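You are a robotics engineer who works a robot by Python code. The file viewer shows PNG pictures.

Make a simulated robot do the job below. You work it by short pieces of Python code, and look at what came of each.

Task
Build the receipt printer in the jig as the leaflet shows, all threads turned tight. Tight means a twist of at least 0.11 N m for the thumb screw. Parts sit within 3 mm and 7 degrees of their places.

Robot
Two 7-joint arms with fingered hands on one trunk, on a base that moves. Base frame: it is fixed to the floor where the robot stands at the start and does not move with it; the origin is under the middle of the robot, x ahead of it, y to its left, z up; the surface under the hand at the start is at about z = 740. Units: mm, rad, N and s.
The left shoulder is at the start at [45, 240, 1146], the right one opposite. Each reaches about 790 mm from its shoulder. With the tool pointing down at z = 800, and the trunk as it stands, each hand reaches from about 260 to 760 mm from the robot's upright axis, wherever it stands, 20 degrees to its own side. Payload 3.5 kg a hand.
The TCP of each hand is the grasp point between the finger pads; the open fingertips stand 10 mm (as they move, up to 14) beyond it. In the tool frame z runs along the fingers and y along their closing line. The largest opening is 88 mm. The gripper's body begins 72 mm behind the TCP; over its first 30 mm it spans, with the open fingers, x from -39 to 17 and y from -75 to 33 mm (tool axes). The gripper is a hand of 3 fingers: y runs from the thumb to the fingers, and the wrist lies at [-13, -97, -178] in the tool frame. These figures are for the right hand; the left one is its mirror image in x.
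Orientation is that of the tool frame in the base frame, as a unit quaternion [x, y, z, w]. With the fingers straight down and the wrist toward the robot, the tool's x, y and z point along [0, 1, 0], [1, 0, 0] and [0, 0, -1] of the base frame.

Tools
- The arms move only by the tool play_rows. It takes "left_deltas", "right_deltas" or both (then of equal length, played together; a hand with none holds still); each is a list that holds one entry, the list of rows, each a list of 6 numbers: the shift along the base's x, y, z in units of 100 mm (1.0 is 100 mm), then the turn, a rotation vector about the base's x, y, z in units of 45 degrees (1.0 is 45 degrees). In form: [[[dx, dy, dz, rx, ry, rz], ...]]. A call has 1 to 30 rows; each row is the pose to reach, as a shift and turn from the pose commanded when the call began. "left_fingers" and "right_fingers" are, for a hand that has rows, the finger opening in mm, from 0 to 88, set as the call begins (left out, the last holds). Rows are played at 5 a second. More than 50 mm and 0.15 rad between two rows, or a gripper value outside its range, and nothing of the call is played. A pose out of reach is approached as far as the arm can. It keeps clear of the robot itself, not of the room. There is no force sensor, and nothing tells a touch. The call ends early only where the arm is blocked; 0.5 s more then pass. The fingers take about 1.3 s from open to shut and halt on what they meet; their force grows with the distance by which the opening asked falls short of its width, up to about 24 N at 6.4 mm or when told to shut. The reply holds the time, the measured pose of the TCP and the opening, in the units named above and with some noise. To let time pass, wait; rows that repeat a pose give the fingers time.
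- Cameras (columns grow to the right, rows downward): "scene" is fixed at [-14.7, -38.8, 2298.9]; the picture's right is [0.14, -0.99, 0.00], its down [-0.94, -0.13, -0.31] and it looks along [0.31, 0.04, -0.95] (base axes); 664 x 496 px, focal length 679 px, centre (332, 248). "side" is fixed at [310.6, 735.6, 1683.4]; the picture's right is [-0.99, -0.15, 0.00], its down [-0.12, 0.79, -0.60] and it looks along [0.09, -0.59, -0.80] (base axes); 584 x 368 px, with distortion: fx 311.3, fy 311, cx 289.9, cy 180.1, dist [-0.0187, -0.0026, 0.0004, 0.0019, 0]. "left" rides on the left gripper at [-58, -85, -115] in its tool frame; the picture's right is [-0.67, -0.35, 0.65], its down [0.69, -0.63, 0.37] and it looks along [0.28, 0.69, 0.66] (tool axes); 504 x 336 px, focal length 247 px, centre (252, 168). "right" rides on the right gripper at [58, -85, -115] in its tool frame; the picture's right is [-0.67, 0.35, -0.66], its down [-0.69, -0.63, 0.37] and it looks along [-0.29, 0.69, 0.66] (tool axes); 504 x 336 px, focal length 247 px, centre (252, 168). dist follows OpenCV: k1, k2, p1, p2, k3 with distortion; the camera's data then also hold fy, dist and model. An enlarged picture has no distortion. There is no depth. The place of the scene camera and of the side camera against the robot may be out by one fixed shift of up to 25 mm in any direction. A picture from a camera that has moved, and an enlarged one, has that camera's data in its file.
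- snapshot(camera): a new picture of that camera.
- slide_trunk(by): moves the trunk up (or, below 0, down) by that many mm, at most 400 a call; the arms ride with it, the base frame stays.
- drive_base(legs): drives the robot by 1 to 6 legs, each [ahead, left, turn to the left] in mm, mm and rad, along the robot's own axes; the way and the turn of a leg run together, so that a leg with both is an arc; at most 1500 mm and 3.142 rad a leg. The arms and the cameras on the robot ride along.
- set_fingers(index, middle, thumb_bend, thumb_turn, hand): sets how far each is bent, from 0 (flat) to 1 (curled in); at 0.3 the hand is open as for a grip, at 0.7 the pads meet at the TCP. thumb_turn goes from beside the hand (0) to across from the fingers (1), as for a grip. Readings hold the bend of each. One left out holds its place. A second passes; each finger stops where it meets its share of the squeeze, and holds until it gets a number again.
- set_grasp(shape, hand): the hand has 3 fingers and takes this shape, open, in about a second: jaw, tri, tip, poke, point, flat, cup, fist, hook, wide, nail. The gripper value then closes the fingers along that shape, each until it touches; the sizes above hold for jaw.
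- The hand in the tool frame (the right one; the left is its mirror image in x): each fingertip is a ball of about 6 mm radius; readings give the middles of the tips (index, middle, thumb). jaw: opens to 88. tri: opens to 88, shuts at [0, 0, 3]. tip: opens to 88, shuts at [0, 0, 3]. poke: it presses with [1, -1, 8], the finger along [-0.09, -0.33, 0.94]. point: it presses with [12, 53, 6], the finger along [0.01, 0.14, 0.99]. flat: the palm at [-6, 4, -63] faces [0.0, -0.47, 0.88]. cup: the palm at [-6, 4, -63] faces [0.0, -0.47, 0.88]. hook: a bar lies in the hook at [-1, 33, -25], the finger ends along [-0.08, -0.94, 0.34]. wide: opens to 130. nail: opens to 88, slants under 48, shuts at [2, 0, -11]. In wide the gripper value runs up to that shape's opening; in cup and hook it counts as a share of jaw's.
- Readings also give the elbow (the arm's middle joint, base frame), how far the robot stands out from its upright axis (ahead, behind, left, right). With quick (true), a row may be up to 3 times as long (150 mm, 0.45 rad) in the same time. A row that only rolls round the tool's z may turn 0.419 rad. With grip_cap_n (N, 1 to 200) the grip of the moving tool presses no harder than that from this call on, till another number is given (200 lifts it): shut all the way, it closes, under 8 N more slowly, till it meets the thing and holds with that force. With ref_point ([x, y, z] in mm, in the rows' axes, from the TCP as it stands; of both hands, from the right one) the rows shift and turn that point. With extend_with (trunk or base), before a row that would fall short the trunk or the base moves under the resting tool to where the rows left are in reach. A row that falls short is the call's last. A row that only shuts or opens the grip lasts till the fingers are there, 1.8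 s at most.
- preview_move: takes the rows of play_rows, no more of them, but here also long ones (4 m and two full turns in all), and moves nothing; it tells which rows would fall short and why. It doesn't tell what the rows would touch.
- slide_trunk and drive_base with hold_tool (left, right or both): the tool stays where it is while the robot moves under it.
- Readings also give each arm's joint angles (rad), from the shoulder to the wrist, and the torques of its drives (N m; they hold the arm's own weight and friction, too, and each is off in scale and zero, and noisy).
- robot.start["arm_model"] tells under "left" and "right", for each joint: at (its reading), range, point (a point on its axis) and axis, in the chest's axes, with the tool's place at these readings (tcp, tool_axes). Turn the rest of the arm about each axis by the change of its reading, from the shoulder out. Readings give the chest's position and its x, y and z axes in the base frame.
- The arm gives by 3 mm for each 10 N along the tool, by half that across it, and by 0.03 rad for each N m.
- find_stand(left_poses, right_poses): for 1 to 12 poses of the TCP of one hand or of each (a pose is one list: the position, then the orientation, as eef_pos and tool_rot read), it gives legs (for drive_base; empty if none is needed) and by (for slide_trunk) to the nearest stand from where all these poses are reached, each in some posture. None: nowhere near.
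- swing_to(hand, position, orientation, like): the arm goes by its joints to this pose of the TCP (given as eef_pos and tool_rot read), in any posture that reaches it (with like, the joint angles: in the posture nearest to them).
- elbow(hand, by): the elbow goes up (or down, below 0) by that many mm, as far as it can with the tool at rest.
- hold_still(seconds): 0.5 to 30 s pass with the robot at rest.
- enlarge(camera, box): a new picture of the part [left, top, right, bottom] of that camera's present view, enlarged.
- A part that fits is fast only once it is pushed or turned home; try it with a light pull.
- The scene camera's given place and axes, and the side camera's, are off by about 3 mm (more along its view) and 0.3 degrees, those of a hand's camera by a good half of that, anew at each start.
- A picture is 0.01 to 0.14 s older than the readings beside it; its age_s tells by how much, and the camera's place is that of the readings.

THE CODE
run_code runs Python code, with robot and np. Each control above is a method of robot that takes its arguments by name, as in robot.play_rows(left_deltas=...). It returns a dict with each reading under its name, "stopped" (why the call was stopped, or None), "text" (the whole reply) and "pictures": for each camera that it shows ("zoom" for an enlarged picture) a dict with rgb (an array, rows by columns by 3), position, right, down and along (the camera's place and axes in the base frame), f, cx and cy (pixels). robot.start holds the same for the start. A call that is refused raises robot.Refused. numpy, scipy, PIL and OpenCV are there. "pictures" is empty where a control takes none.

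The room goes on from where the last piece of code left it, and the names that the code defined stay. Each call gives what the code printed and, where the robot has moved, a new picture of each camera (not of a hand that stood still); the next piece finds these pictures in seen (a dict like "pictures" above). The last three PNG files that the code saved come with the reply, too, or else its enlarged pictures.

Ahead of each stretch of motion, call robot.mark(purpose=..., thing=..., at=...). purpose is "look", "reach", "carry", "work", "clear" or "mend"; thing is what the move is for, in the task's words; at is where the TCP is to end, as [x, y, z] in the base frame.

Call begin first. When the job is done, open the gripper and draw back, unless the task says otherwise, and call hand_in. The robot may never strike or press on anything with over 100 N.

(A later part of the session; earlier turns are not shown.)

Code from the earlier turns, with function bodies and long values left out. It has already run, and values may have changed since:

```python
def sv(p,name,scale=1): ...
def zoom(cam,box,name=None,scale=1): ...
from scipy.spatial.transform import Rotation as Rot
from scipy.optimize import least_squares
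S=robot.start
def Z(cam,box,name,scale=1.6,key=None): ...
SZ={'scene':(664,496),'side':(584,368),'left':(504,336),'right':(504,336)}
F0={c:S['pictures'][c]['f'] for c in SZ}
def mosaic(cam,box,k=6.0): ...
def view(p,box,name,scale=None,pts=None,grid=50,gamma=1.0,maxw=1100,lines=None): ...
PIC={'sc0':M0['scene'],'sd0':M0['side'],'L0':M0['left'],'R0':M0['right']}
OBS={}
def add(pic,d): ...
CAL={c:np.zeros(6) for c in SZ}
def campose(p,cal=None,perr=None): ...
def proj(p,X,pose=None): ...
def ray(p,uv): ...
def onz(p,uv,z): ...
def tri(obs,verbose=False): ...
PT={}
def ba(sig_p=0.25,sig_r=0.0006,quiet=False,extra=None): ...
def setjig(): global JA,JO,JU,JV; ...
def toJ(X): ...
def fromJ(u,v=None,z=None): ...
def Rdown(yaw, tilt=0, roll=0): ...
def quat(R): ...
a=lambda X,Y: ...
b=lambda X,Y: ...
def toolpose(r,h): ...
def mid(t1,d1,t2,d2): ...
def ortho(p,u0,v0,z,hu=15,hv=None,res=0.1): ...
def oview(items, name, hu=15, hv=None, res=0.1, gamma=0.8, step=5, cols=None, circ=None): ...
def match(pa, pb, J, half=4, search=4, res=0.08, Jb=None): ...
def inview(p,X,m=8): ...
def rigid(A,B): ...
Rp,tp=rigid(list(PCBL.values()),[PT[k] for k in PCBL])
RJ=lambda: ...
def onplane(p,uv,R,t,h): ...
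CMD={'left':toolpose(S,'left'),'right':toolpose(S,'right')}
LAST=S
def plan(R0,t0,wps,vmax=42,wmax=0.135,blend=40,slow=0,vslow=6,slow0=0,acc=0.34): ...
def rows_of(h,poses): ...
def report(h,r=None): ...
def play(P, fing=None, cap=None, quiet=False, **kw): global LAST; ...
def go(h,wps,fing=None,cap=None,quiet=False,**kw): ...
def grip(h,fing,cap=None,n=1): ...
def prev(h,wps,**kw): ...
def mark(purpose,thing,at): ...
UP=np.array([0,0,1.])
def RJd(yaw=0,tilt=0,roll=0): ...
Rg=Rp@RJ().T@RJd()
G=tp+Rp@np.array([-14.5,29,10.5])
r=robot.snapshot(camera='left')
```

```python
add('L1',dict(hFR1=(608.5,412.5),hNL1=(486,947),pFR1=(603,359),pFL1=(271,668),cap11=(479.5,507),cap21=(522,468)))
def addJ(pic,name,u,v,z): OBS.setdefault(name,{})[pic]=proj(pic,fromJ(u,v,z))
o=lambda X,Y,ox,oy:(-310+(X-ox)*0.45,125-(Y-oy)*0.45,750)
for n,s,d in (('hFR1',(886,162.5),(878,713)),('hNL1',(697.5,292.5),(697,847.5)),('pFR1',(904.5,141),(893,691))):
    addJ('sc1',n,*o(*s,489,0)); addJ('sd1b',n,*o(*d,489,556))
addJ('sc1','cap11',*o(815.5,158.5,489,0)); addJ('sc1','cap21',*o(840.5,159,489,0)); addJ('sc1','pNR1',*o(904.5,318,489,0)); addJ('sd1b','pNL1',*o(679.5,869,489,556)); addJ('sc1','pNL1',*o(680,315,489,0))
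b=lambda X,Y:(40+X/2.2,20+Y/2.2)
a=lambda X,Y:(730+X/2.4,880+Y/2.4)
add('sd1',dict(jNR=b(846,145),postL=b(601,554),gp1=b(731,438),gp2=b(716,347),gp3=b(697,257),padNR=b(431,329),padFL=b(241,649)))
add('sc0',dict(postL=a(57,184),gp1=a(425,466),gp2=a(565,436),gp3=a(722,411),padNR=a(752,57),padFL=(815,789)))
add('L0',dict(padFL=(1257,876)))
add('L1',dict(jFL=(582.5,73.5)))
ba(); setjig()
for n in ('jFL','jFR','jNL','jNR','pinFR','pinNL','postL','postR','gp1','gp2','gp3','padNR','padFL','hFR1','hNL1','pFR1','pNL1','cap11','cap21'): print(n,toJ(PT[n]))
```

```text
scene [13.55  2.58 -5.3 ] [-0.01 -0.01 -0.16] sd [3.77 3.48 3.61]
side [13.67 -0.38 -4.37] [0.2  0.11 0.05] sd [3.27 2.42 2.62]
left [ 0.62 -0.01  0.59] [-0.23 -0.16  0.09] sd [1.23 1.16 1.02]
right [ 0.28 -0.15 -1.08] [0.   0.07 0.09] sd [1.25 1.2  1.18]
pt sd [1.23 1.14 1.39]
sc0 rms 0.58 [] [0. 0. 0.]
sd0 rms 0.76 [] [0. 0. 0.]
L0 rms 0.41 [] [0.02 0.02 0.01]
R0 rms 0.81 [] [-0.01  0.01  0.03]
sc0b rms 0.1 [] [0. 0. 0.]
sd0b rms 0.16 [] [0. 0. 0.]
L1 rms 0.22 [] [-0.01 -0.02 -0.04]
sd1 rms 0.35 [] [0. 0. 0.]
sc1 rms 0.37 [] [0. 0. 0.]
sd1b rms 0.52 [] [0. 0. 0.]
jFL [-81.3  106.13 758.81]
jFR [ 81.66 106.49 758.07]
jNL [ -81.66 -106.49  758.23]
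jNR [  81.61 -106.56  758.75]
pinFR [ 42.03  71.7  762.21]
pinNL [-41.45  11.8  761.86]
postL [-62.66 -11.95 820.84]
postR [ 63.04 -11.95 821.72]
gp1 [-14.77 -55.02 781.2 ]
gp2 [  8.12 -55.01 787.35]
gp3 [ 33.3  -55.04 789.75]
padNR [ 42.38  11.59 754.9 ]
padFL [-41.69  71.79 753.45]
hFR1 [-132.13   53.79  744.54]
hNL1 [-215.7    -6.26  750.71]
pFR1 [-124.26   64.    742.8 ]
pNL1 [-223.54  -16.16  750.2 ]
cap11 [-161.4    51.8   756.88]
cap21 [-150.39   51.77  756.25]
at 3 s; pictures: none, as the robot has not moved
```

```python
def extra(P,cal):
    d=lambda a,b:np.linalg.norm(P[a]-P[b]); z=lambda a:P[a][2]
    zm=np.mean([z(k) for k in('jFL','jFR','jNL','jNR')])
    return np.array([d('jFL','jFR')-164,d('jNL','jNR')-164,d('jFL','jNL')-214,d('jFR','jNR')-214,d('postL','postR')-126,d('pinFR','pinNL')-np.hypot(84,60),d('hFR','hNL')-np.hypot(84,60),d('hFR1','hNL1')-np.hypot(84,60)]+[(z(k)-zm)*2 for k in('jFL','jFR','jNL','jNR')]+[z('postL')-z('postR')])/0.2
def setjig():
    global JO,JU,JV,JA
    A=np.array([[-82,107],[82,107],[-82,-107],[82,-107.]]); B=np.array([PT[k][:2] for k in('jFL','jFR','jNL','jNR')]); c=B.mean(0); B=B-c
    a=np.arctan2((A[:,0]*B[:,1]-A[:,1]*B[:,0]).sum(),(A*B).sum())+np.pi/2
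    JA=a; JV=np.array([np.cos(a),np.sin(a),0]); JU=np.array([np.sin(a),-np.cos(a),0]); JO=np.r_[c,0]
ba(extra=extra); setjig(); print(JO,np.degrees(JA))
for n in ('jFL','jFR','jNL','jNR','pinFR','pinNL','postL','postR','gp1','gp2','gp3','padNR','padFL','hFR1','hNL1','pFR1','pNL1'): print(n,toJ(PT[n]))
def tips(h,r=None):
    r=r or LAST; R,t=toolpose(r,h); return np.array(r[h+'_fingertips'])@R.T+t
def ballring(p,X,rad=6):
    R,t=campose(p); d=(X-t)/np.linalg.norm(X-t); e1=np.cross(d,R[:,1]); e1/=np.linalg.norm(e1); e2=np.cross(d,e1)
    a=np.linspace(0,2*np.pi,40); return proj(p,X+rad*(np.outer(np.cos(a),e1)+np.outer(np.sin(a),e2)))
p=mosaic('left',[215,160,299,280]); p['perr']=PIC['L1']['perr']
view(p,[0,0,504,720],'a',scale=1.1,grid=0,gamma=0.6,lines=[ballring(p,X) for X in tips('left')])
p=PIC['sd1b']; q=proj(p,toolpose(LAST,'left')[1])
view(p,[q[0]-90,q[1]-130,q[0]+130,q[1]+40],'b',scale=4,grid=0,gamma=0.6,lines=[ballring(p,X) for X in tips('left')])
```

```text
scene [11.86  1.73 -0.11] [ 0.01  0.03 -0.17] sd [3.34 3.32 2.18]
side [12.57 -0.15 -1.43] [0.16 0.04 0.08] sd [2.72 2.16 2.05]
left [0.95 0.15 0.37] [-0.18 -0.18  0.06] sd [1.25 1.17 1.01]
right [ 1.2   0.45 -0.96] [-0.01  0.13  0.07] sd [1.3  1.2  1.15]
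pt sd [1.17 1.14 1.27]
sc0 rms 0.63 [] [0. 0. 0.]
sd0 rms 0.77 [] [0. 0. 0.]
L0 rms 0.5 [] [-0.01  0.07  0.25]
R0 rms 0.79 [] [-0.01 -0.02  0.03]
sc0b rms 0.07 [] [0. 0. 0.]
sd0b rms 0.11 [] [0. 0. 0.]
L1 rms 0.65 [] [ 0.02 -0.05 -0.29]
sd1 rms 0.4 [] [0. 0. 0.]
sc1 rms 0.46 [] [0. 0. 0.]
sd1b rms 0.61 [] [0. 0. 0.]
[368.74 217.93   0.  ] 16.614379231901477
jFL [-81.78 106.86 757.3 ]
jFR [ 81.93 107.08 757.23]
jNL [ -82.07 -107.06  757.26]
jNR [  81.92 -106.88  757.27]
pinFR [ 42.09  72.18 761.05]
pinNL [-41.73  11.94 760.84]
postL [-62.97 -12.01 820.58]
postR [ 63.08 -11.82 820.61]
gp1 [-14.94 -55.13 780.25]
gp2 [  8.05 -55.11 786.42]
gp3 [ 33.32 -55.13 788.81]
padNR [ 42.44  11.8  753.77]
padFL [-41.99  72.18 752.33]
hFR1 [-132.9    53.88  743.69]
hNL1 [-216.59   -6.38  749.95]
pFR1 [-124.93   64.31  741.63]
pNL1 [-224.49  -16.23  749.17]
at 3 s; pictures: a.png, b.png
```

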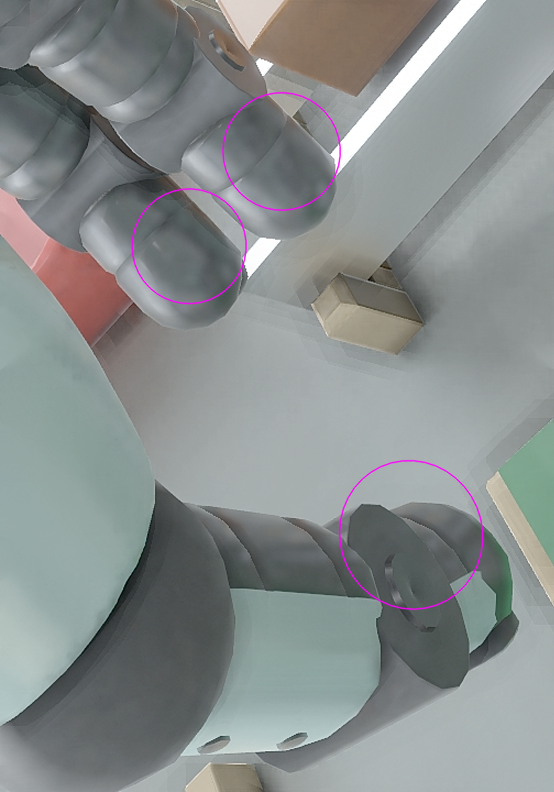

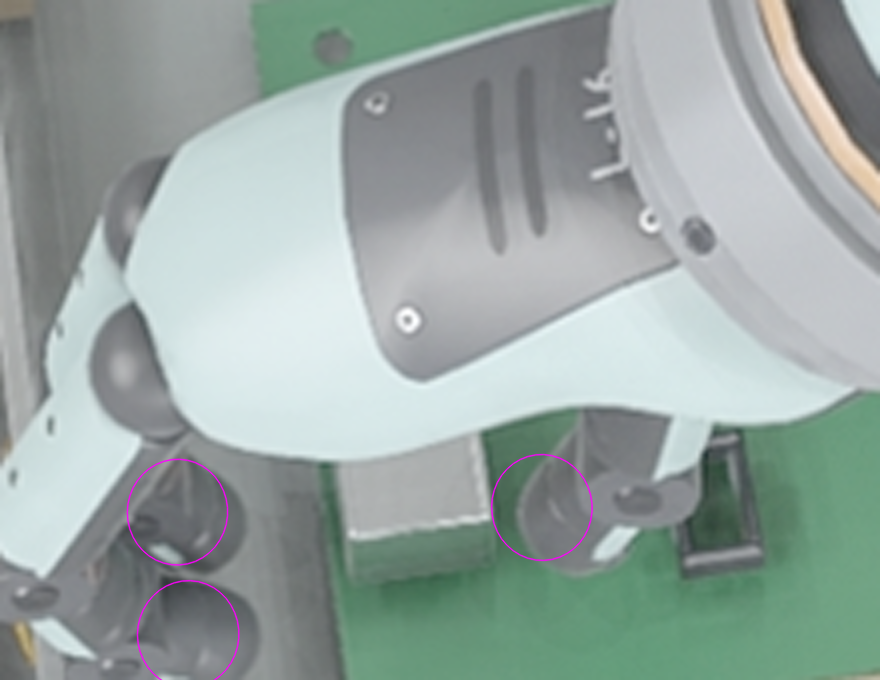

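```python
TOBS=[]  # (picture, world point by the readings, pixel, sigma mm)
pa=dict(PIC['L1']); pa.update(f=F0['left']*6.6,cx=(252-215)*6.6,cy=(168-160)*6.6); pa.pop('perr')
T=tips('left')
for X,uv,s in zip(T,((279,179),(189,274),(436,581)),(0.5,0.5,0.9)): TOBS.append((pa,X,np.array(uv,float),s))
for X,uv,s in zip(T,((194,520),(208,637),(571,521)),(0.8,0.8,1.1)): TOBS.append((PIC['sd1b'],X,np.array([int(q[0]-90),int(q[1]-130)])+np.array(uv)/4,s))
extra0=extra
def extra(P,cal):
    r=[extra0(P,cal)]
    for p,X,uv,s in TOBS:
        pose=campose(p,cal,np.zeros(6)); r.append((proj(p,X,pose)-uv)*np.linalg.norm(X-pose[1])/p['f']/s)
    return np.concatenate(r)
ba(extra=extra); setjig(); print(JO,np.degrees(JA)); print(extra(PT,CAL))
for n in ('jFL','pinFR','pinNL','postL','gp1','gp2','gp3','padNR','padFL','hFR1','hNL1','pFR1','pNL1'): print(n,toJ(PT[n]))
# check on the start pictures, which were not used
p=dict(PIC['L0']); p.pop('perr'); T=tips('left',S); 
view(p,[0,700,520,1850],'a',scale=0.6,grid=0,gamma=0.6,lines=[ballring(p,X) for X in T])
p=mosaic('right',[230,120,314,200]); view(p,[0,0,504,480],'b',scale=1,grid=0,gamma=0.6,lines=[ballring(p,X) for X in tips('right')]); pR=p
```

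```text
scene [13.35  0.86 -0.46] [ 0.03  0.03 -0.09] sd [3.24 3.24 2.  ]
side [15.31 -0.92 -1.64] [0.16 0.07 0.15] sd [2.4  1.92 1.74]
left [ 1.27 -2.31  1.5 ] [-0.15 -0.24  0.16] sd [0.45 0.41 0.64]
right [ 1.84 -0.04  0.6 ] [-0.03  0.21  0.13] sd [1.18 1.01 0.88]
pt sd [0.49 0.44 0.69]
sc0 rms 0.62 [] [0. 0. 0.]
sd0 rms 0.76 [] [0. 0. 0.]
L0 rms 0.51 [] [-0.03  0.18  0.24]
R0 rms 0.78 [] [ 0.03 -0.03  0.02]
sc0b rms 0.09 [] [0. 0. 0.]
sd0b rms 0.14 [] [0. 0. 0.]
L1 rms 0.62 [] [-0.02 -0.08 -0.3 ]
sd1 rms 0.38 [] [0. 0. 0.]
sc1 rms 0.47 [] [0. 0. 0.]
sd1b rms 0.59 [] [0. 0. 0.]
[371.06 217.16   0.  ] 16.53440513048264
[-1.57 -0.04 -0.39 -0.24  0.26 -0.01  0.32  0.45  0.33 -0.36 -0.01  0.04 -0.15  0.87 -0.27  0.34 -0.35 -2.14 -1.23  0.59  0.2   0.14  1.05 -0.97 -0.56]
jFL [-81.77 106.87 757.08]
pinFR [ 42.09  72.16 760.82]
pinNL [-41.73  11.92 760.64]
postL [-62.96 -12.05 820.34]
gp1 [-14.93 -55.15 780.  ]
gp2 [  8.06 -55.13 786.17]
gp3 [ 33.33 -55.15 788.56]
padNR [ 42.44  11.79 753.57]
padFL [-41.99  72.16 752.21]
hFR1 [-132.92   53.87  743.56]
hNL1 [-216.62   -6.37  749.81]
pFR1 [-124.96   64.3   741.5 ]
pNL1 [-224.51  -16.25  749.  ]
at 3 s; pictures: a.png, b.png
```

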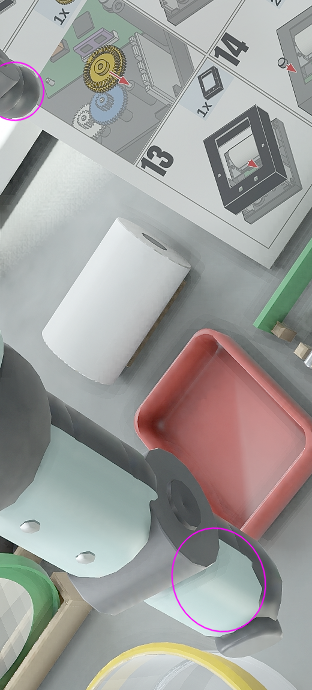

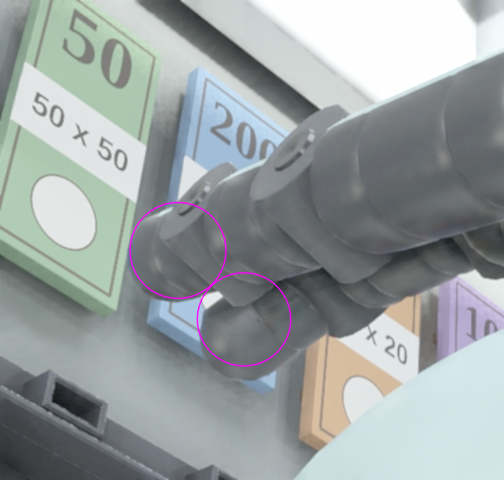

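```python
def sync(h,w=1.0):
    R,t=toolpose(LAST,h); Rc,tc=CMD[h]
    CMD[h]=(Rot.from_rotvec(Rot.from_matrix(R@Rc.T).as_rotvec()*w).as_matrix()@Rc,tc+(t-tc)*w)
PCBL1={'pFR1':(50,40,0),'pNL1':(-50,-40,0),'hFR1':(42,30,0),'hNL1':(-42,-30,0)}
A=list(PCBL1.values()); B=[PT[k] for k in PCBL1]
def fitpose(R,t,obs,prior=None):
    # obs: (pic, local point, pixel)
    def f(x):
        R2=Rot.from_rotvec(x[3:]).as_matrix()@R; r=[]
        for p,L,uv in obs:
            p_=PIC[p] if isinstance(p,str) else p; X=R2@np.array(L,float)+t+x[:3]
            r.append((proj(p_,X)-np.array(uv))*np.linalg.norm(X-p_['position'])/p_['f']/0.25)
        if prior is not None: r.append(x/np.array(prior))
        return np.concatenate(r)
    s=least_squares(f,np.zeros(6),x_scale=[1,1,1,.02,.02,.02]); x=s.x
    print('fit res mm',(s.fun[:2*len(obs)]*0.25).round(1))
    return Rot.from_rotvec(x[3:]).as_matrix()@R,t+x[:3]
obs=[(p,L,uv) for n,L in {**PCBL1,'pFL1':(-50,40,0),'pNR1':(50,-40,0)}.items() for p,uv in OBS[n].items()]
Rp,tp=fitpose(Rp,fromJ(-175,24,746),obs)
def showpose(R,t): print('J',toJ(t),'rot',np.degrees(Rot.from_matrix(RJ().T@R).as_rotvec()))
showpose(Rp,tp)
Rg=Rp@RJ().T@RJd(); G=tp+Rp@np.array([-14.5,29,10.3])
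sync('left')
mark('reach','circuit board',G)
go('left',[(G+Rp[:,2]*28,Rg),(G+Rp[:,2]*14,Rg)],vmax=25)
def hshot(h,X,k=4,name=None):
    # a picture of the hand camera round the point X
    p0=robot.snapshot(camera=h)['pictures'][h]; p0['cam']=h
    q=proj(p0,X); W,H=SZ[h]; w,hh=W/k,H/k
    l=np.clip(q[0]-w/2,0,W-w); t=np.clip(q[1]-hh/2,0,H-hh)
    p=zoom(h,[l,t,l+w,t+hh]); p['cam']=h
    if name: PIC[name]=p
    return p
def boxlines(p,R,t,lo,hi):
    c=np.array([[x,y,z] for z in(lo[2],hi[2]) for x,y in((lo[0],lo[1]),(hi[0],lo[1]),(hi[0],hi[1]),(lo[0],hi[1]))])@R.T+t
    q=proj(p,c); return [q[[0,1,2,3,0]],q[[4,5,6,7,4]]]+[q[[i,i+4]] for i in range(4)]
def circ3(p,R,t,c,r):
    a=np.linspace(0,2*np.pi,48); return proj(p,(np.array(c,float)+r*np.stack([np.cos(a),np.sin(a),0*a],1))@R.T+t)
def pcblines(p,R,t): return boxlines(p,R,t,(-30,20,0),(0,38,13))+boxlines(p,R,t,(-50,-40,0),(50,40,0))+[circ3(p,R,t,(42,30,0),2.5),circ3(p,R,t,(-42,-30,0),2.5)]
p=mosaic('left',[200,80,504,336],k=3); PIC['L2']=p
view(p,[0,0,912,768],'a',scale=1,grid=0,lines=pcblines(p,Rp,tp))
```

```text
fit res mm [-0.3 -0.2 -0.6  0.1 -0.  -0.3  0.6 -0.2 -0.1 -0.3 -0.1  0.2 -0.2  0.2  0.2  0.6  0.4 -0.2  0.1 -0.   0.2 -0.   0.4 -1.2 -0.2  0.1]
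J [-174.8    23.8   746.24] rot [0.49 4.68 0.25]
left t=4.2 J [-187.85   51.85  771.4 ] off [-0.46 -0.68 -0.49] rot off [ 0.27  0.05 -0.19] open 32.6
at 4 s; pictures: scene, left, side, a.png
```

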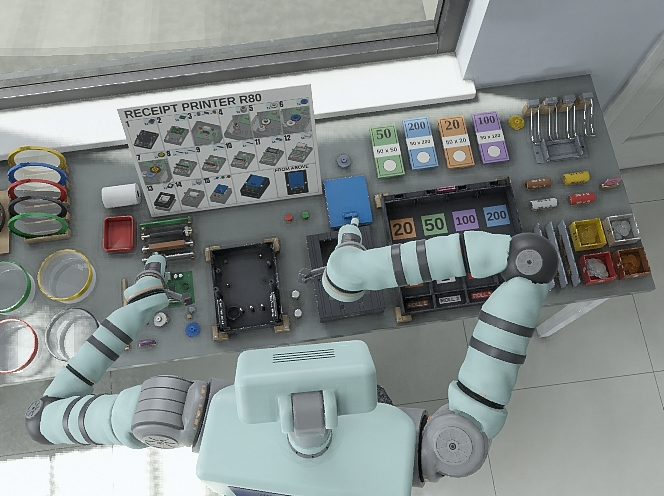

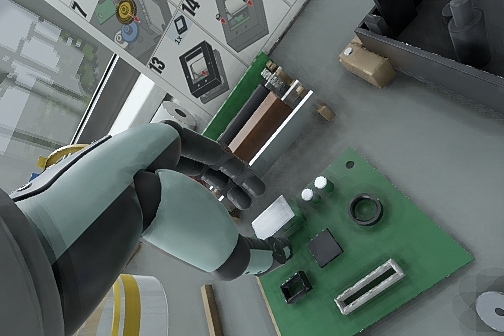

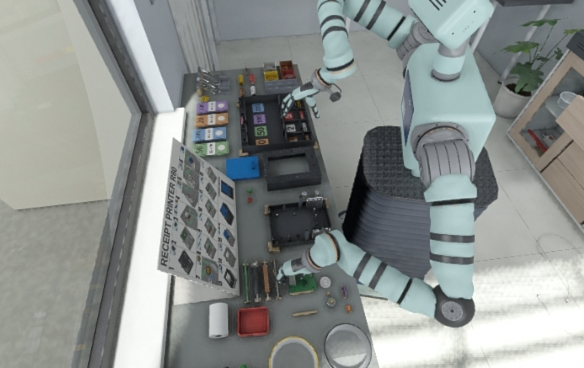

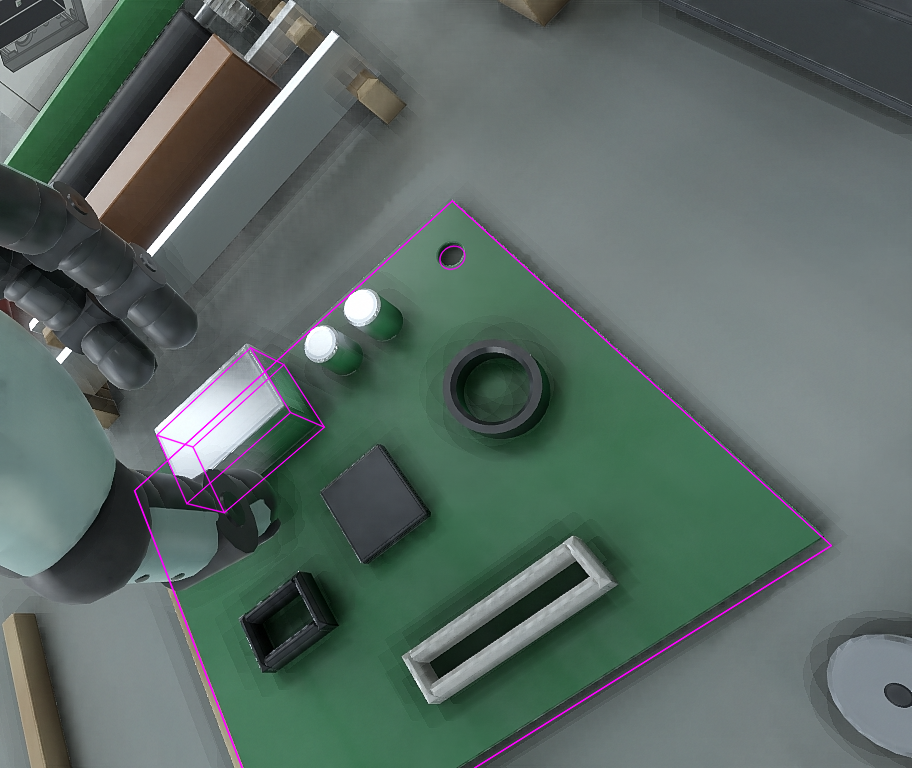

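```python
sync('left',0.7)
go('left',[(G,Rg)],vmax=10)
grip('left',0,cap=18)
print(LAST['left_fingertips'])
p=mosaic('left',[220,120,504,336],k=3); PIC['L3']=p
view(p,[0,0,852,648],'a',scale=1,grid=0,lines=pcblines(p,Rp,tp))
```

```text
left t=5.3 J [-190.97   55.38  759.  ] off [-2.44  2.73  1.06] rot off [0.12 0.07 0.23] open 32.6 
left t=6.6 J [-190.78   55.32  759.1 ] off [-2.25  2.68  1.16] rot off [0.12 0.07 0.23] open 14.0 
[[-4.5, 11.7, 3.8], [8.3, 11.2, 2.9], [-0.1, -15.0, 1.4]]
at 7 s; pictures: scene, left, side, a.png
```

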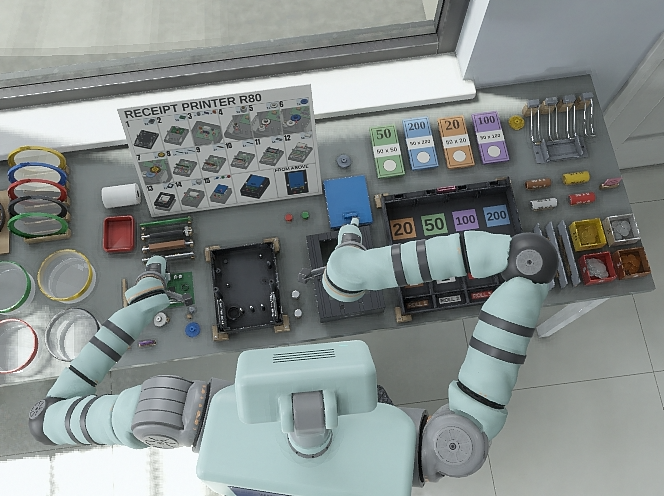

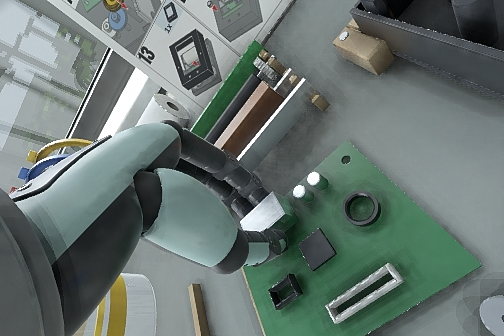

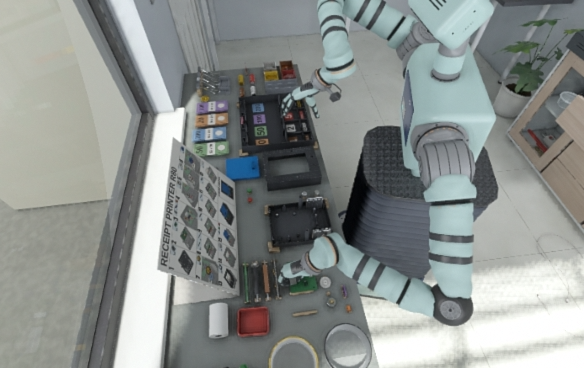

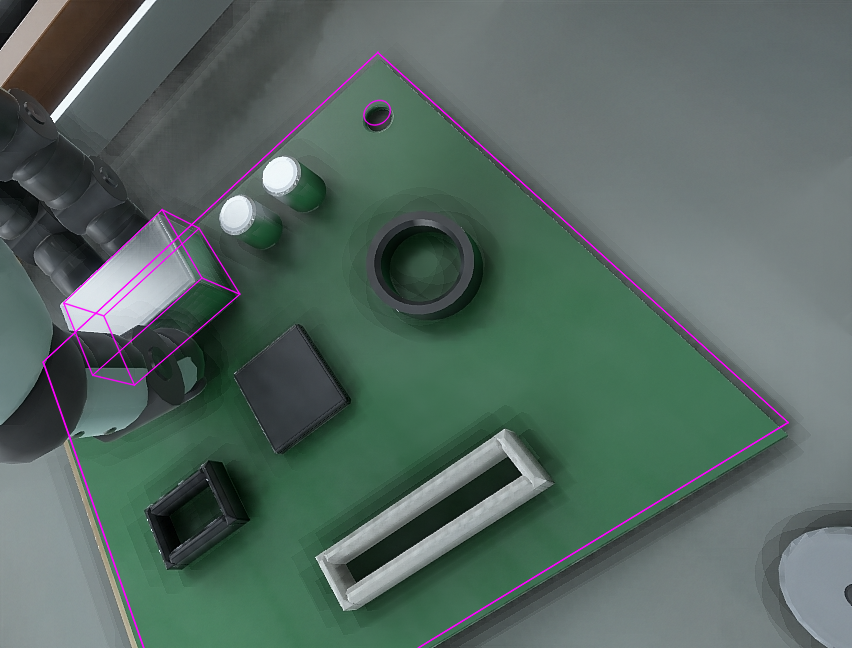

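```python
print(LAST['left_joint angles'],LAST['left_elbow'],LAST['left_joint torques'])
sync('left')
Rt,tt=toolpose(LAST,'left')
IH=(Rt.T@Rp,Rt.T@(tp-tt))      # part in the hand
def held(h='left',r=None): R,t=toolpose(r or LAST,h); return R@IH[0],R@IH[1]+t
def tool_for(Rw,tw): R=Rw@IH[0].T; return tw-R@IH[1],R
mark('carry','circuit board',tool_for(RJ(),fromJ(0,42,754))[0])
go('left',[(tt+UP*30+JV*3,Rt),tool_for(RJ(),fromJ(-140,42,806)),tool_for(RJ(),fromJ(0,42,806)),tool_for(RJ(),fromJ(0,42,792))],blend=25,vmax=35)
print(LAST['left_joint angles'],LAST['left_elbow'],LAST['left_joint torques'])
p=mosaic('left',[220,110,504,336],k=3); PIC['L4']=p
view(p,[0,0,852,678],'a',scale=1.2,grid=50,gamma=0.7,lines=pcblines(p,*held()),pts=[proj(p,PT[n]) for n in('pinFR','pinNL','postR','postL','padNR','jFR')])
```

```text
[-0.185, 0.981, -0.12, 2.117, 0.663, -1.292, 1.248] [9.5, 489.9, 978.0] [2.32, 7.98, 2.79, 3.43, -0.31, 0.23, 0.16]
left t=9.0 J [-17.32  71.11 802.3 ] off [-0.49 -2.59 -0.95] rot off [-0.45 -0.19  0.22] open 11.4 
[0.284, 0.723, -0.422, 2.183, 0.796, -1.894, 1.623] [128.7, 425.6, 915.9] [6.17, 6.03, 2.52, 4.46, -0.31, 0.12, 0.17]
at 9 s; pictures: scene, left, side, a.png
```

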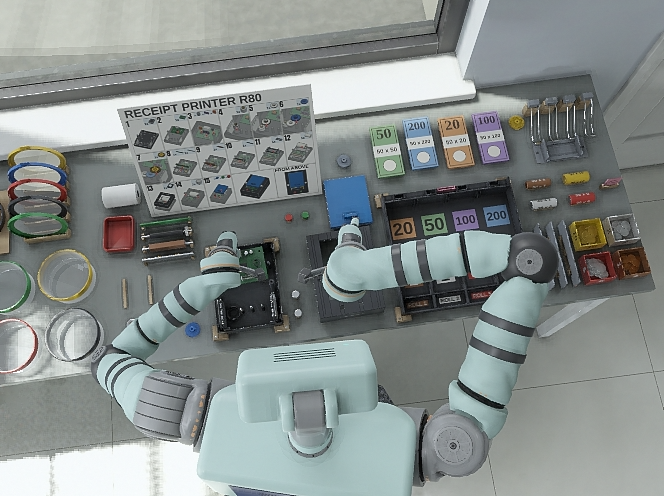

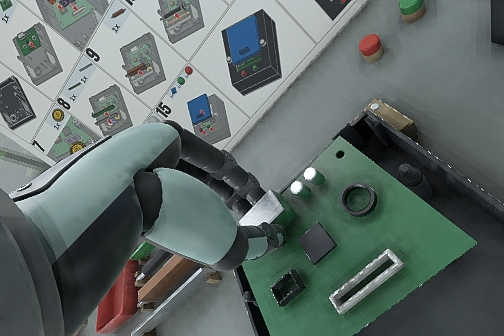

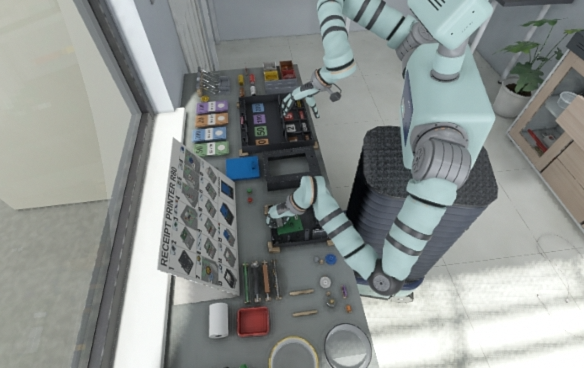

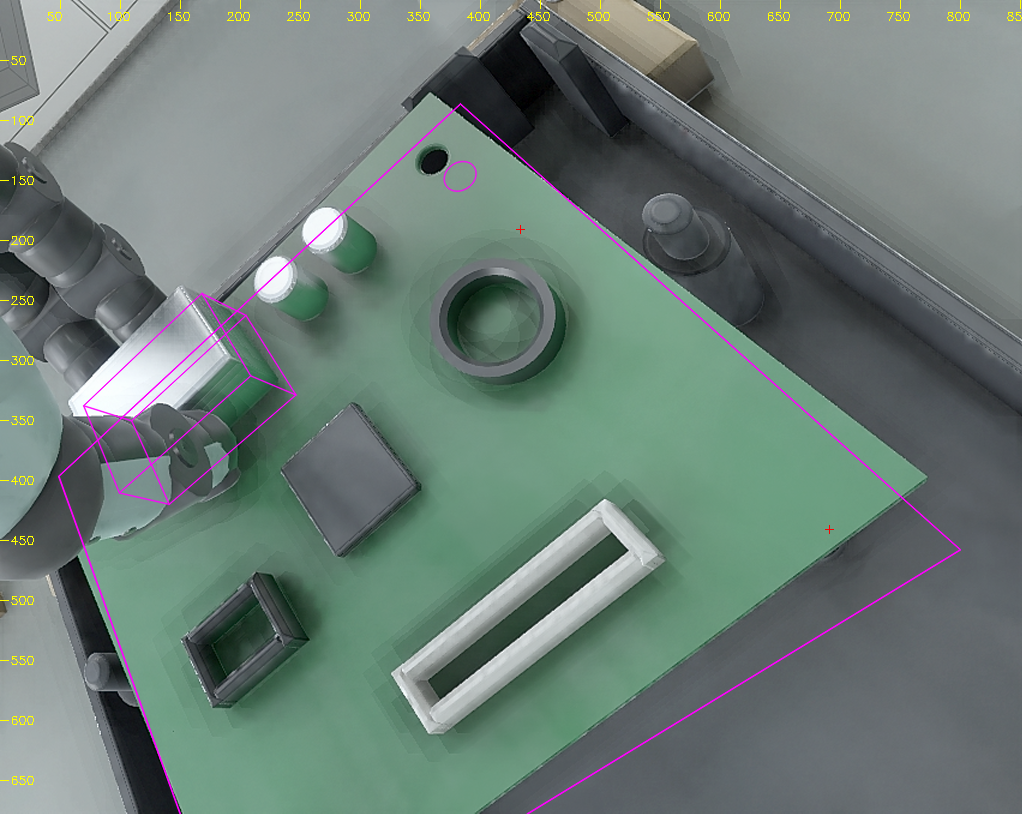

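```python
def fshot(cam,X,k=6,name=None):
    p0=dict(S['pictures'][cam]); p0['cam']=cam
    q=proj(p0,X); W,H=SZ[cam]; w,hh=W/k,H/k
    l=np.clip(q[0]-w/2,0,W-w); t=np.clip(q[1]-hh/2,0,H-hh)
    p=zoom(cam,[l,t,l+w,t+hh]); p['cam']=cam
    if name: PIC[name]=p
    return p
def around(p,X,hw,hh=None): q=proj(p,X); hh=hh or hw; return [int(q[0]-hw),int(q[1]-hh),int(q[0]+hw),int(q[1]+hh)]
print(LAST['left_fingertips'],LAST['left_bend'])
X=held()[1]
for c,n in (('side','sd4'),('scene','sc4')):
    p=fshot(c,X,name=n); bx=around(p,X,150 if c=='side' else 190); print(bx); view(p,bx,'v'+c,scale=3 if c=='side' else 2.3,grid=20,gamma=0.7,lines=pcblines(p,*held()))
```

```text
[[-4.1, 10.7, 3.0], [8.3, 11.2, 2.9], [-0.9, -14.5, 0.9]] [0.66, 0.66, 0.63, 1.0]
[142, 35, 442, 335]
[141, 57, 521, 437]
at 9 s; pictures: vside.png, vscene.png
```

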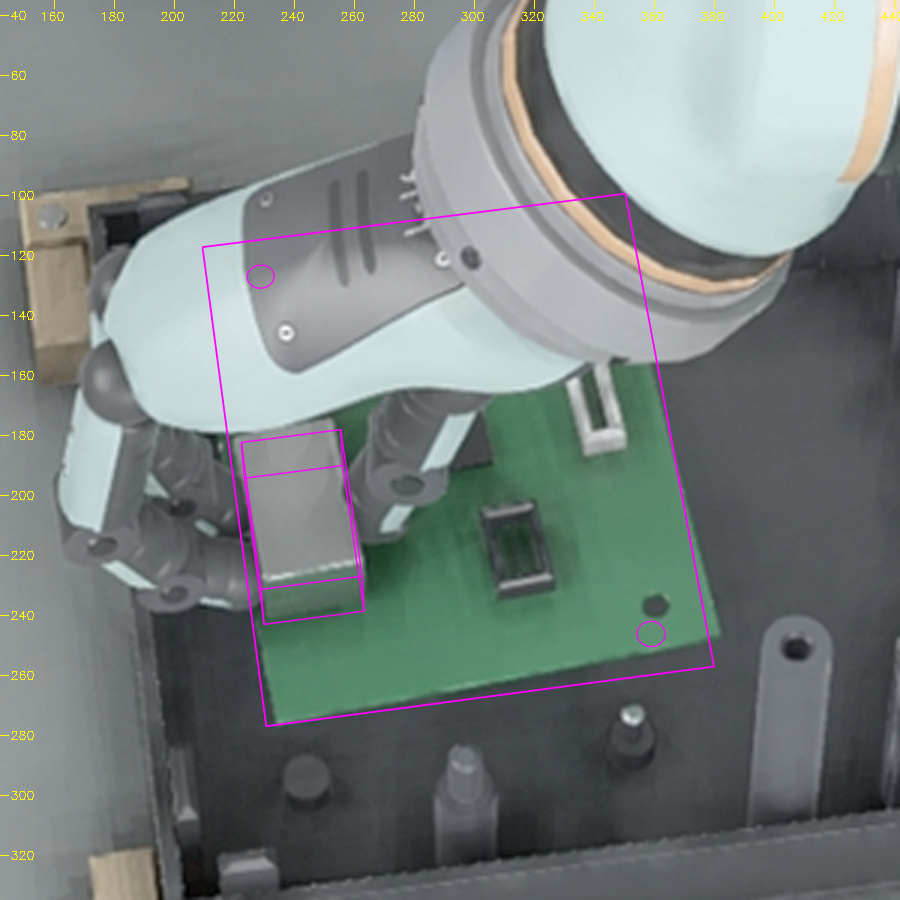

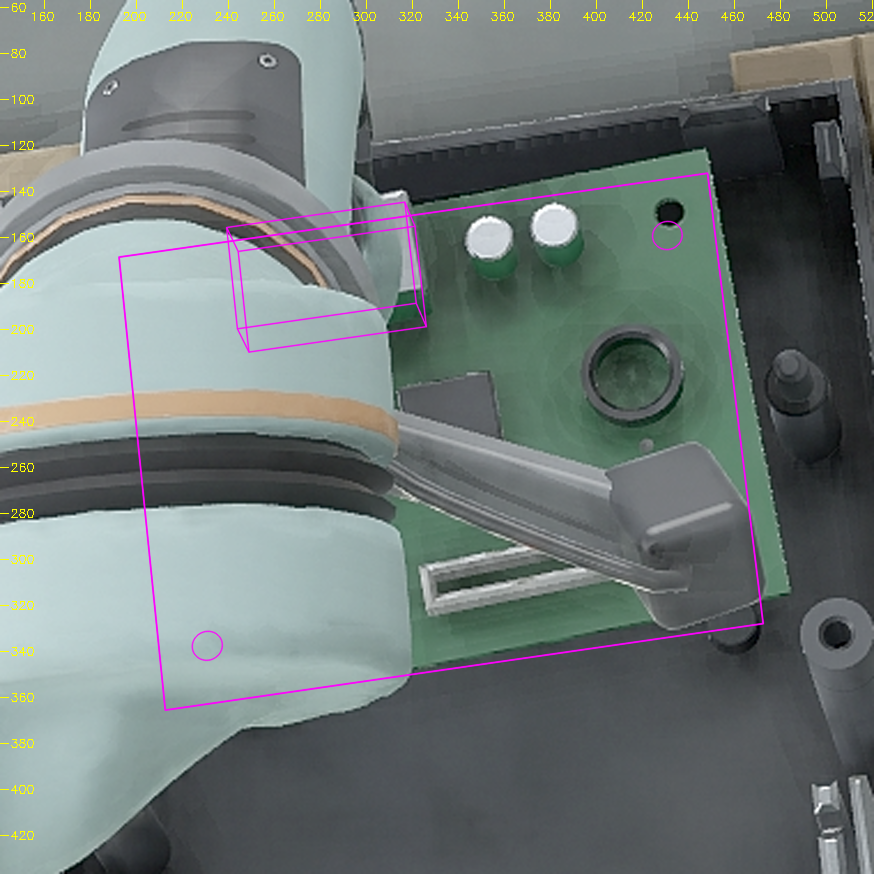

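```python
sd=lambda X,Y:(142+X/3,35+Y/3); sc=lambda X,Y:(141+X/2.3,57+Y/2.3); l=lambda X,Y:(X/1.2,Y/1.2)
obs=[('L4',(42,30,0),l(432,159.5)),('L4',(50,40,0),l(429,92)),('L4',(50,-40,0),l(927,478)),
     ('sd4',(-42,-30,0),sd(656,605.5)),('sd4',(-50,-40,0),sd(721,635)),('sd4',(-50,40,0),sd(277,723)),
     ('sc4',(42,30,0),sc(669.5,212.5)),('sc4',(50,40,0),sc(706,149)),('sc4',(50,-40,0),sc(790,592))]
Rh,th=fitpose(*held(),obs); showpose(Rh,th)
Rt,tt=toolpose(LAST,'left'); print('before',IH[1],'now',Rt.T@(th-tt))
def inx(p,uv,x):
    o,d=ray(p,uv); o=Rt.T@(o-tt); d=Rt.T@d; return o+d*(x-o[0])/d[0]
print('index PIP',inx('L4',l(33,160),-13),'DIP',inx('L4',l(122,248),-12),'thumb IP',inx('L4',l(183,452),-8))
print('middle PIP',inx('sd4',sd(95,546),19),'DIP',inx('sd4',sd(174,594),16),'MCP',inx('sd4',sd(115,380),16),'index DIP',inx('sd4',sd(180,507),2),'thumb IP',inx('sd4',sd(408,484),8))
for n,p_,uv in (('jFR','sd4',sd(52,216)),('postL','sd4',sd(796,647)),('pinNL','sd4',sd(632,714)),('postR','sc4',sc(837,633))): print(n,proj(p_,PT[n])-uv)
```

```text
fit res mm [ 0.8  0.3  0.8  0.2  2.2 -0.2 -0.6  0.3 -0.6  0.  -0.3 -0.4 -1.8 -0.7 -1.9 -0.8 -0.9 -0.5]
J [  1.14  41.55 792.61] rot [0.14 2.34 4.33]
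before [-16.7  -31.79  11.17] now [-18.2  -29.64   9.9 ]
index PIP [-13.    31.21 -27.35] DIP [-12.    18.25 -10.55] thumb IP [ -8.   -22.48 -15.91]
middle PIP [ 19.    34.36 -35.62] DIP [16.   21.77 -9.55] MCP [ 16.    27.71 -84.37] index DIP [  2.    18.84 -14.91] thumb IP [  8.   -20.91 -23.01]
jFR [-0.23  0.33]
postL [-0.  -0.6]
pinNL [ 0.07 -0.01]
postR [-0.42  0.02]
at 9 s; pictures: none, as the robot has not moved
```

```python
p=mosaic('left',[330,0,504,200],k=4); PIC['L4b']=p
add('sc0',dict(crpR=(1069,790),crpL=(766,834))); add('sd0',dict(crpR=(504,390.5),crpL=(533,580))); add('R0',dict(crpR=(20,348))); add('L0',dict(crpL=(1332,936)))
for n in('crpR','crpL'): PT[n]=tri(OBS[n]); print(n,toJ(PT[n]))
view(p,[0,0,696,800],'a',scale=1.2,grid=50,gamma=0.7,pts=[proj(p,PT[n]) for n in('crpR','red','green','jFR')])
```

```text
crpR [ 59.32  45.15 786.94]
crpL [-58.76  45.41 785.11]
at 9 s; pictures: a.png
```

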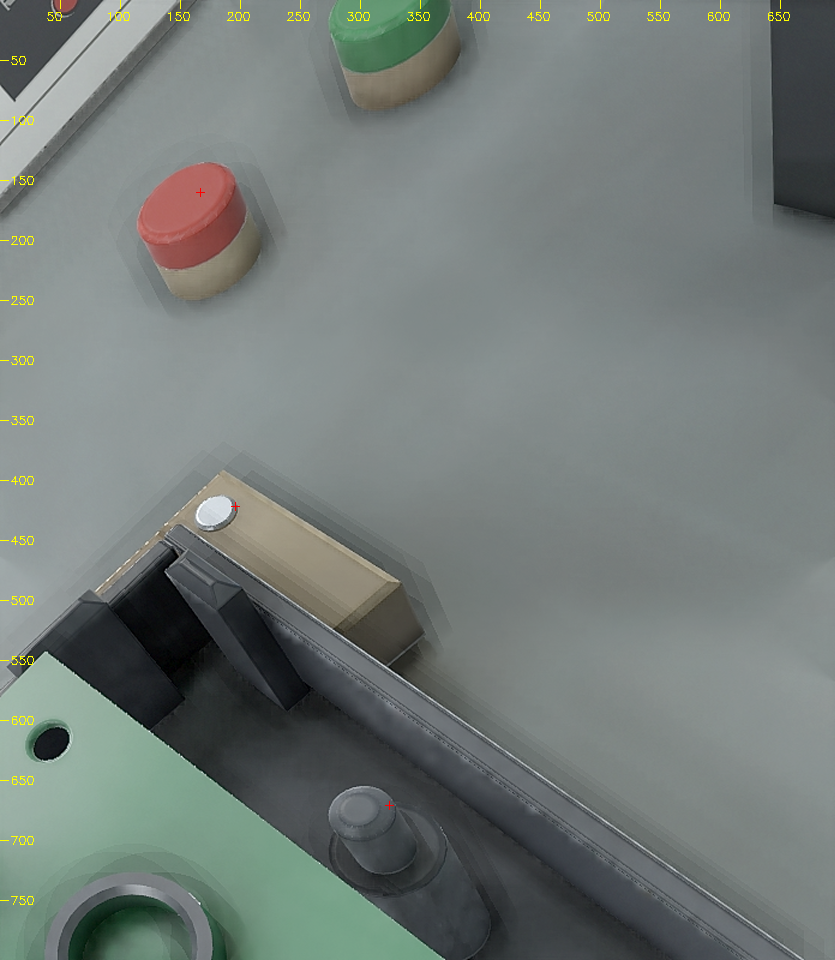

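```python
l=lambda X,Y:(X/1.2,Y/1.2)
# one picture L4: bring the points of L4b into its pixels
def conv(pa,pb,uv): return ((uv[0]-pa['cx'])/pa['f']*pb['f']+pb['cx'],(uv[1]-pa['cy'])/pa['f']*pb['f']+pb['cy'])
for n,uv in dict(jFR=l(214.5,511),red=l(186,199),crpR=l(361,806)).items(): OBS[n]['L4']=np.array(conv(PIC['L4b'],PIC['L4'],uv))
add('L4',dict(h4=l(432,159.5),c4FR=l(429,92),c4NR=l(927,478),cap14=l(276,276),cap24=l(324,227)))
add('sc4',dict(h4=sc(669.5,212.5),c4FR=sc(706,149),c4NR=sc(790,592),cap14=sc(489,237),cap24=sc(554,224)))
add('L2',dict(hFR1=(451,255),pFR1=(452,200),pNR1=(824,537),cap11=(321,343),cap21=(362,307),buz=(897,694)))
ba(extra=extra,sig_p=1.3,sig_r=0.003); setjig()
for k in('L0','L1','L2','L4'): print(k,RJ().T@PIC[k]['perr'][:3],np.degrees(RJ().T@PIC[k]['perr'][3:]))
for n in('h4','c4FR','c4NR'): print(n,toJ(PT[n]))
```

```text
scene [11.84  1.5   0.09] [ 0.08  0.06 -0.13] sd [3.27 3.31 2.1 ]
side [14.51 -0.58 -0.68] [0.15 0.02 0.14] sd [2.41 2.01 1.89]
left [ 0.76 -2.34  1.16] [-0.1  -0.06  0.01] sd [0.52 0.5  0.87]
right [ 1.29 -0.29  0.27] [-0.01  0.1   0.06] sd [1.32 1.21 1.16]
pt sd [0.54 0.54 0.93]
sc0 rms 0.72 [] [0. 0. 0.]
sd0 rms 0.77 [] [0. 0. 0.]
L0 rms 0.45 [] [0.37 0.78 0.43]
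R0 rms 0.82 [] [ 0.61 -0.51  0.54]
sc0b rms 0.06 [] [0. 0. 0.]
sd0b rms 0.1 [] [0. 0. 0.]
L1 rms 0.25 [] [ 0.38  0.5  -1.1 ]
sd1 rms 0.41 [] [0. 0. 0.]
sc1 rms 0.52 [] [0. 0. 0.]
sd1b rms 0.54 [] [0. 0. 0.]
L2 rms 0.38 [] [-1.06  0.24  0.58]
L4 rms 0.38 [] [-0.72 -1.56 -0.48]
sc4 rms 0.32 [] [0. 0. 0.]
L0 [-0.64  0.57  0.43] [0.05 0.16 0.05]
L1 [-0.37  0.51 -1.1 ] [-0.03  0.05  0.04]
L2 [-0.54 -0.94  0.58] [-0.01  0.    0.04]
L4 [ 1.28 -1.14 -0.48] [-0.04 -0.08  0.06]
h4 [ 42.31  73.54 791.45]
c4FR [ 49.59  84.03 791.15]
c4NR [ 54.8    4.25 791.9 ]
at 9 s; pictures: none, as the robot has not moved
```

```python
Rh,th=fitpose(Rh,th,obs); showpose(Rh,th)
def setheld(h,Rw,tw,pic=None):
    # world pose of the held part as seen -> in-hand pose against the aim
    global IH
    R,t=toolpose(LAST,h)
    if pic is not None and 'perr' in PIC[pic]:
        e=PIC[pic]['perr']; c=PIC[pic]['position']; dR=Rot.from_rotvec(e[3:]).as_matrix(); t=dR@(t-c)+c+e[:3]; R=dR@R
    print('true-aim',RJ().T@(t-CMD[h][1]))
    CMD[h]=(R,t); IH=(R.T@Rw,R.T@(tw-t)); print('in hand',IH[1])
setheld('left',Rh,th,'L4')
go('left',[tool_for(RJ(),fromJ(0,42,788)),tool_for(RJ(),fromJ(0,42,768))],vmax=12)
p=mosaic('left',[260,60,504,336],k=3); PIC['L5']=p
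fshot('side',fromJ(0,30,765),name='sd5'); fshot('scene',fromJ(0,42,765),name='sc5')
view(p,[0,0,732,828],'a',scale=1.2,grid=50,gamma=0.7,lines=pcblines(p,*held()),pts=[proj(p,PT[n]) for n in('pinFR','pinNL','postR','crpR','crpL','jFR')])
oview([('sc5',42,72,768),('L5',42,72,768),('sd5',-42,12,768),('sd5',-50,2,768),('sd5',-50,82,768),('sc5',50,2,768)],'b',hu=9,res=0.06,cols=3,circ=[2.5],step=2)
```

```text
fit res mm [-0.   0.1 -0.  -0.   0.3 -0.1 -0.2  0.1 -0.3 -0.1  0.1 -0.1 -0.2  0.1 -0.2  0.1 -0.1 -0.1]
J [  2.31  40.59 792.48] rot [-1.32  0.02  3.81]
true-aim [ 0.85 -3.86 -1.56]
in hand [-17.7  -29.14   9.47]
left t=10.3 J [-16.62  74.35 777.6 ] off [-0.6   2.38 -0.29] rot off [ 0.1  -0.03 -0.33] open 11.4
at 10 s; pictures: scene, left, side, a.png, b.png
```

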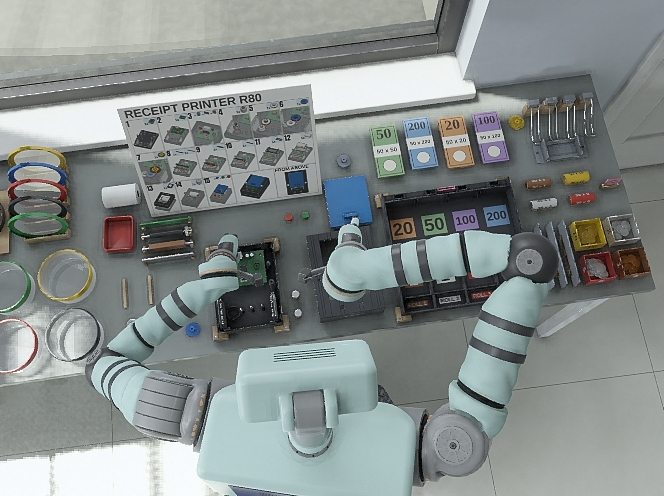

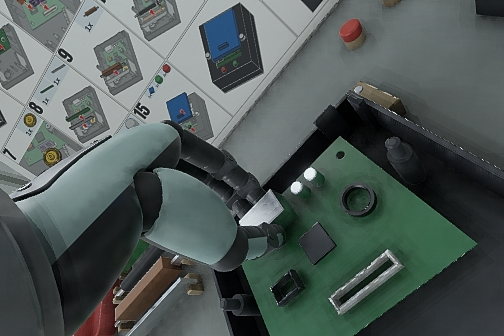

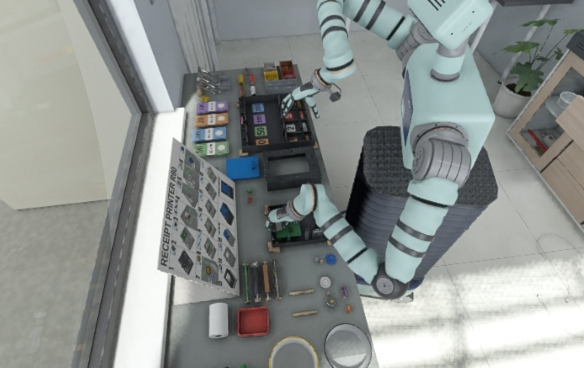

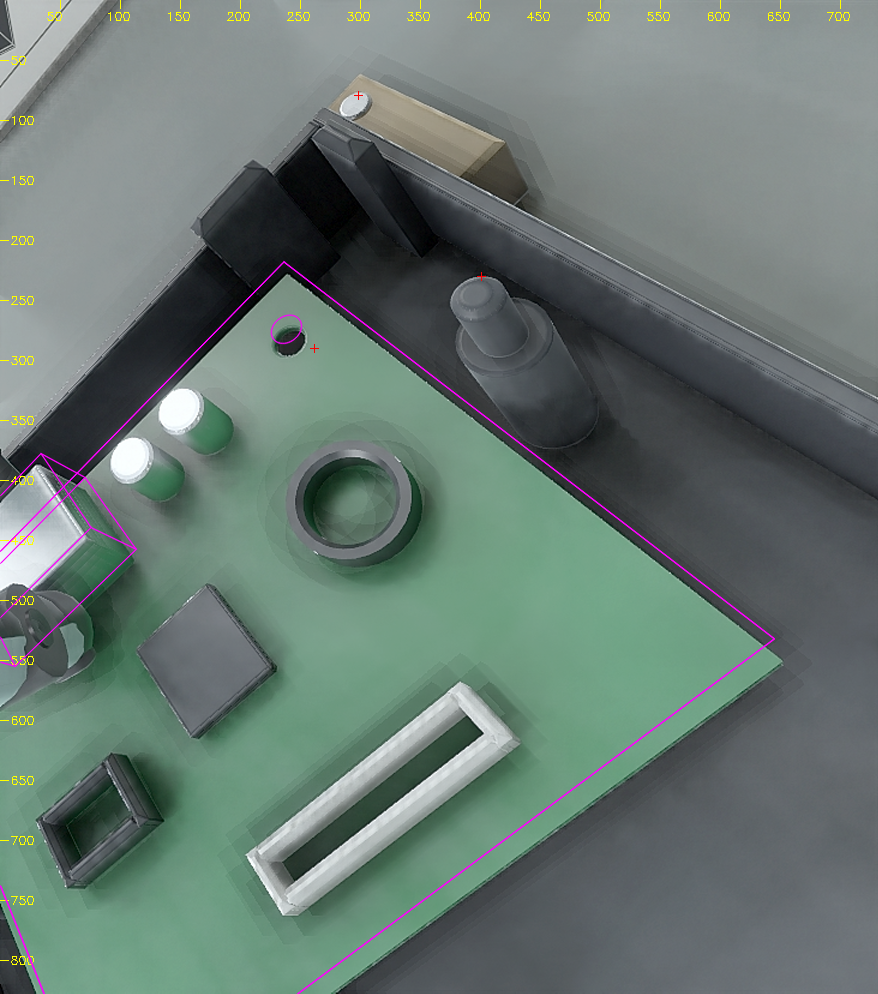

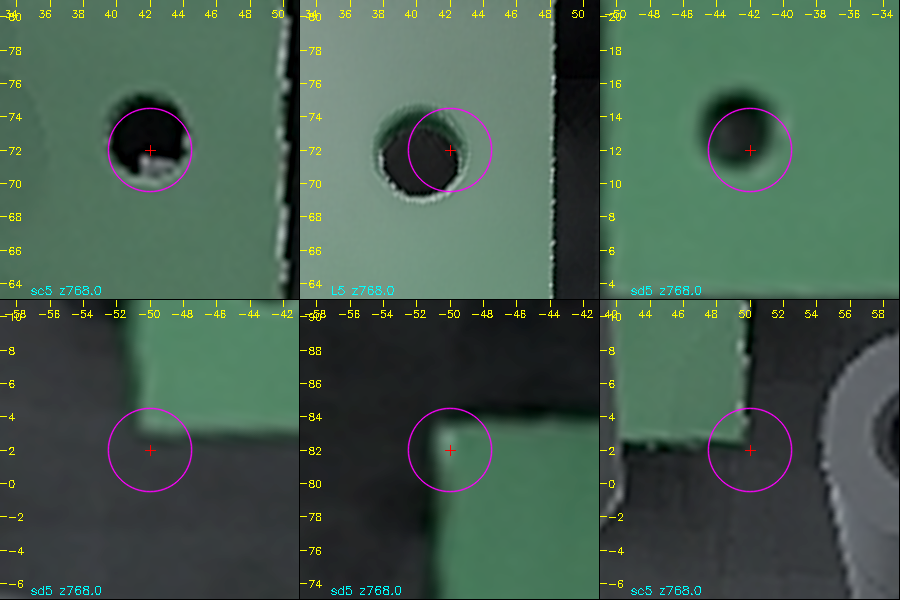

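```python
def camintool(p,r,h='left'):
    R,t=toolpose(r,h); Rc=np.stack([p['right'],p['down'],p['along']],1); return R.T@(p['position']-t),R.T@Rc
a0,R0_=camintool(S['pictures']['left'],S); print(a0)
for nm,p in (('L5',PIC['L5']),('seen',seen['left']),('LAST',LAST['pictures'].get('left'))):
    if p is None: continue
    a1,R1_=camintool(p,LAST); print(nm,p['position'],a1,np.degrees(Rot.from_matrix(R1_@R0_.T).as_rotvec()))
r=robot.snapshot(camera='left'); print(r.keys()); print(LAST['text'])
```

```text
[ -57.56  -86.06 -113.6 ]
L5 [363.9 179.8 891.1] [ -56.81  -86.58 -114.89] [ 0.09  0.04 -0.28]
seen [363.9 179.8 891.1] [ -56.81  -86.58 -114.89] [ 0.09  0.04 -0.28]
dict_keys(['stopped', 'text', 'taken', 'pictures'])
clock: 10.3
left_eef_pos: [437.7, 254.6, 777.6]
left_tool_rot: [0.623, 0.782, 0.006, 0.007]
left_opening: 11.4
left_shape: jaw
left_bend: [0.66, 0.66, 0.63, 1.0]
left_fingertips: [[-4.1, 10.7, 3.0], [8.3, 11.2, 2.9], [-0.4, -13.2, 2.1]]
left_joint angles: [0.257, 0.756, -0.469, 2.131, 0.686, -1.691, 1.522]
left_joint torques: [5.99, 6.31, 2.44, 4.47, -0.33, 0.15, 0.19]
left_elbow: [123.0, 435.8, 917.8]
right_eef_pos: [405.7, -8.9, 1032.1]
right_tool_rot: [0.707, 0.707, -0.001, -0.001]
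right_opening: 87.7
right_shape: jaw
right_bend: [0.3, 0.3, 0.3, 0.97]
right_fingertips: [[4.7, 48.7, 1.7], [-8.6, 49.9, 2.7], [-0.2, -50.2, 1.6]]
right_joint angles: [2.014, 0.759, -1.478, 2.21, -2.475, 1.808, -1.778]
right_joint torques: [10.74, 2.42, 6.87, -0.94, -0.51, -0.19, -0.02]
right_elbow: [346.2, -299.9, 1281.6]
left joints allow a turn about the tool's z of: [5.236, -1.396]
trunk travel left (down, up): [-225.0, 230.0]
robot x, y, heading: [0.9, -0.0, -0.004]
stands out: [479.0, 230.0, 509.0, 362.0]
chest position: [15.2, 0.6, 1148.3]
chest axes: [[0.9898, -0.0001, -0.1423], [0.0, 1.0, -0.0009], [0.1423, 0.0009, 0.9898]]
at 10 s; pictures: none, as the robot has not moved
```

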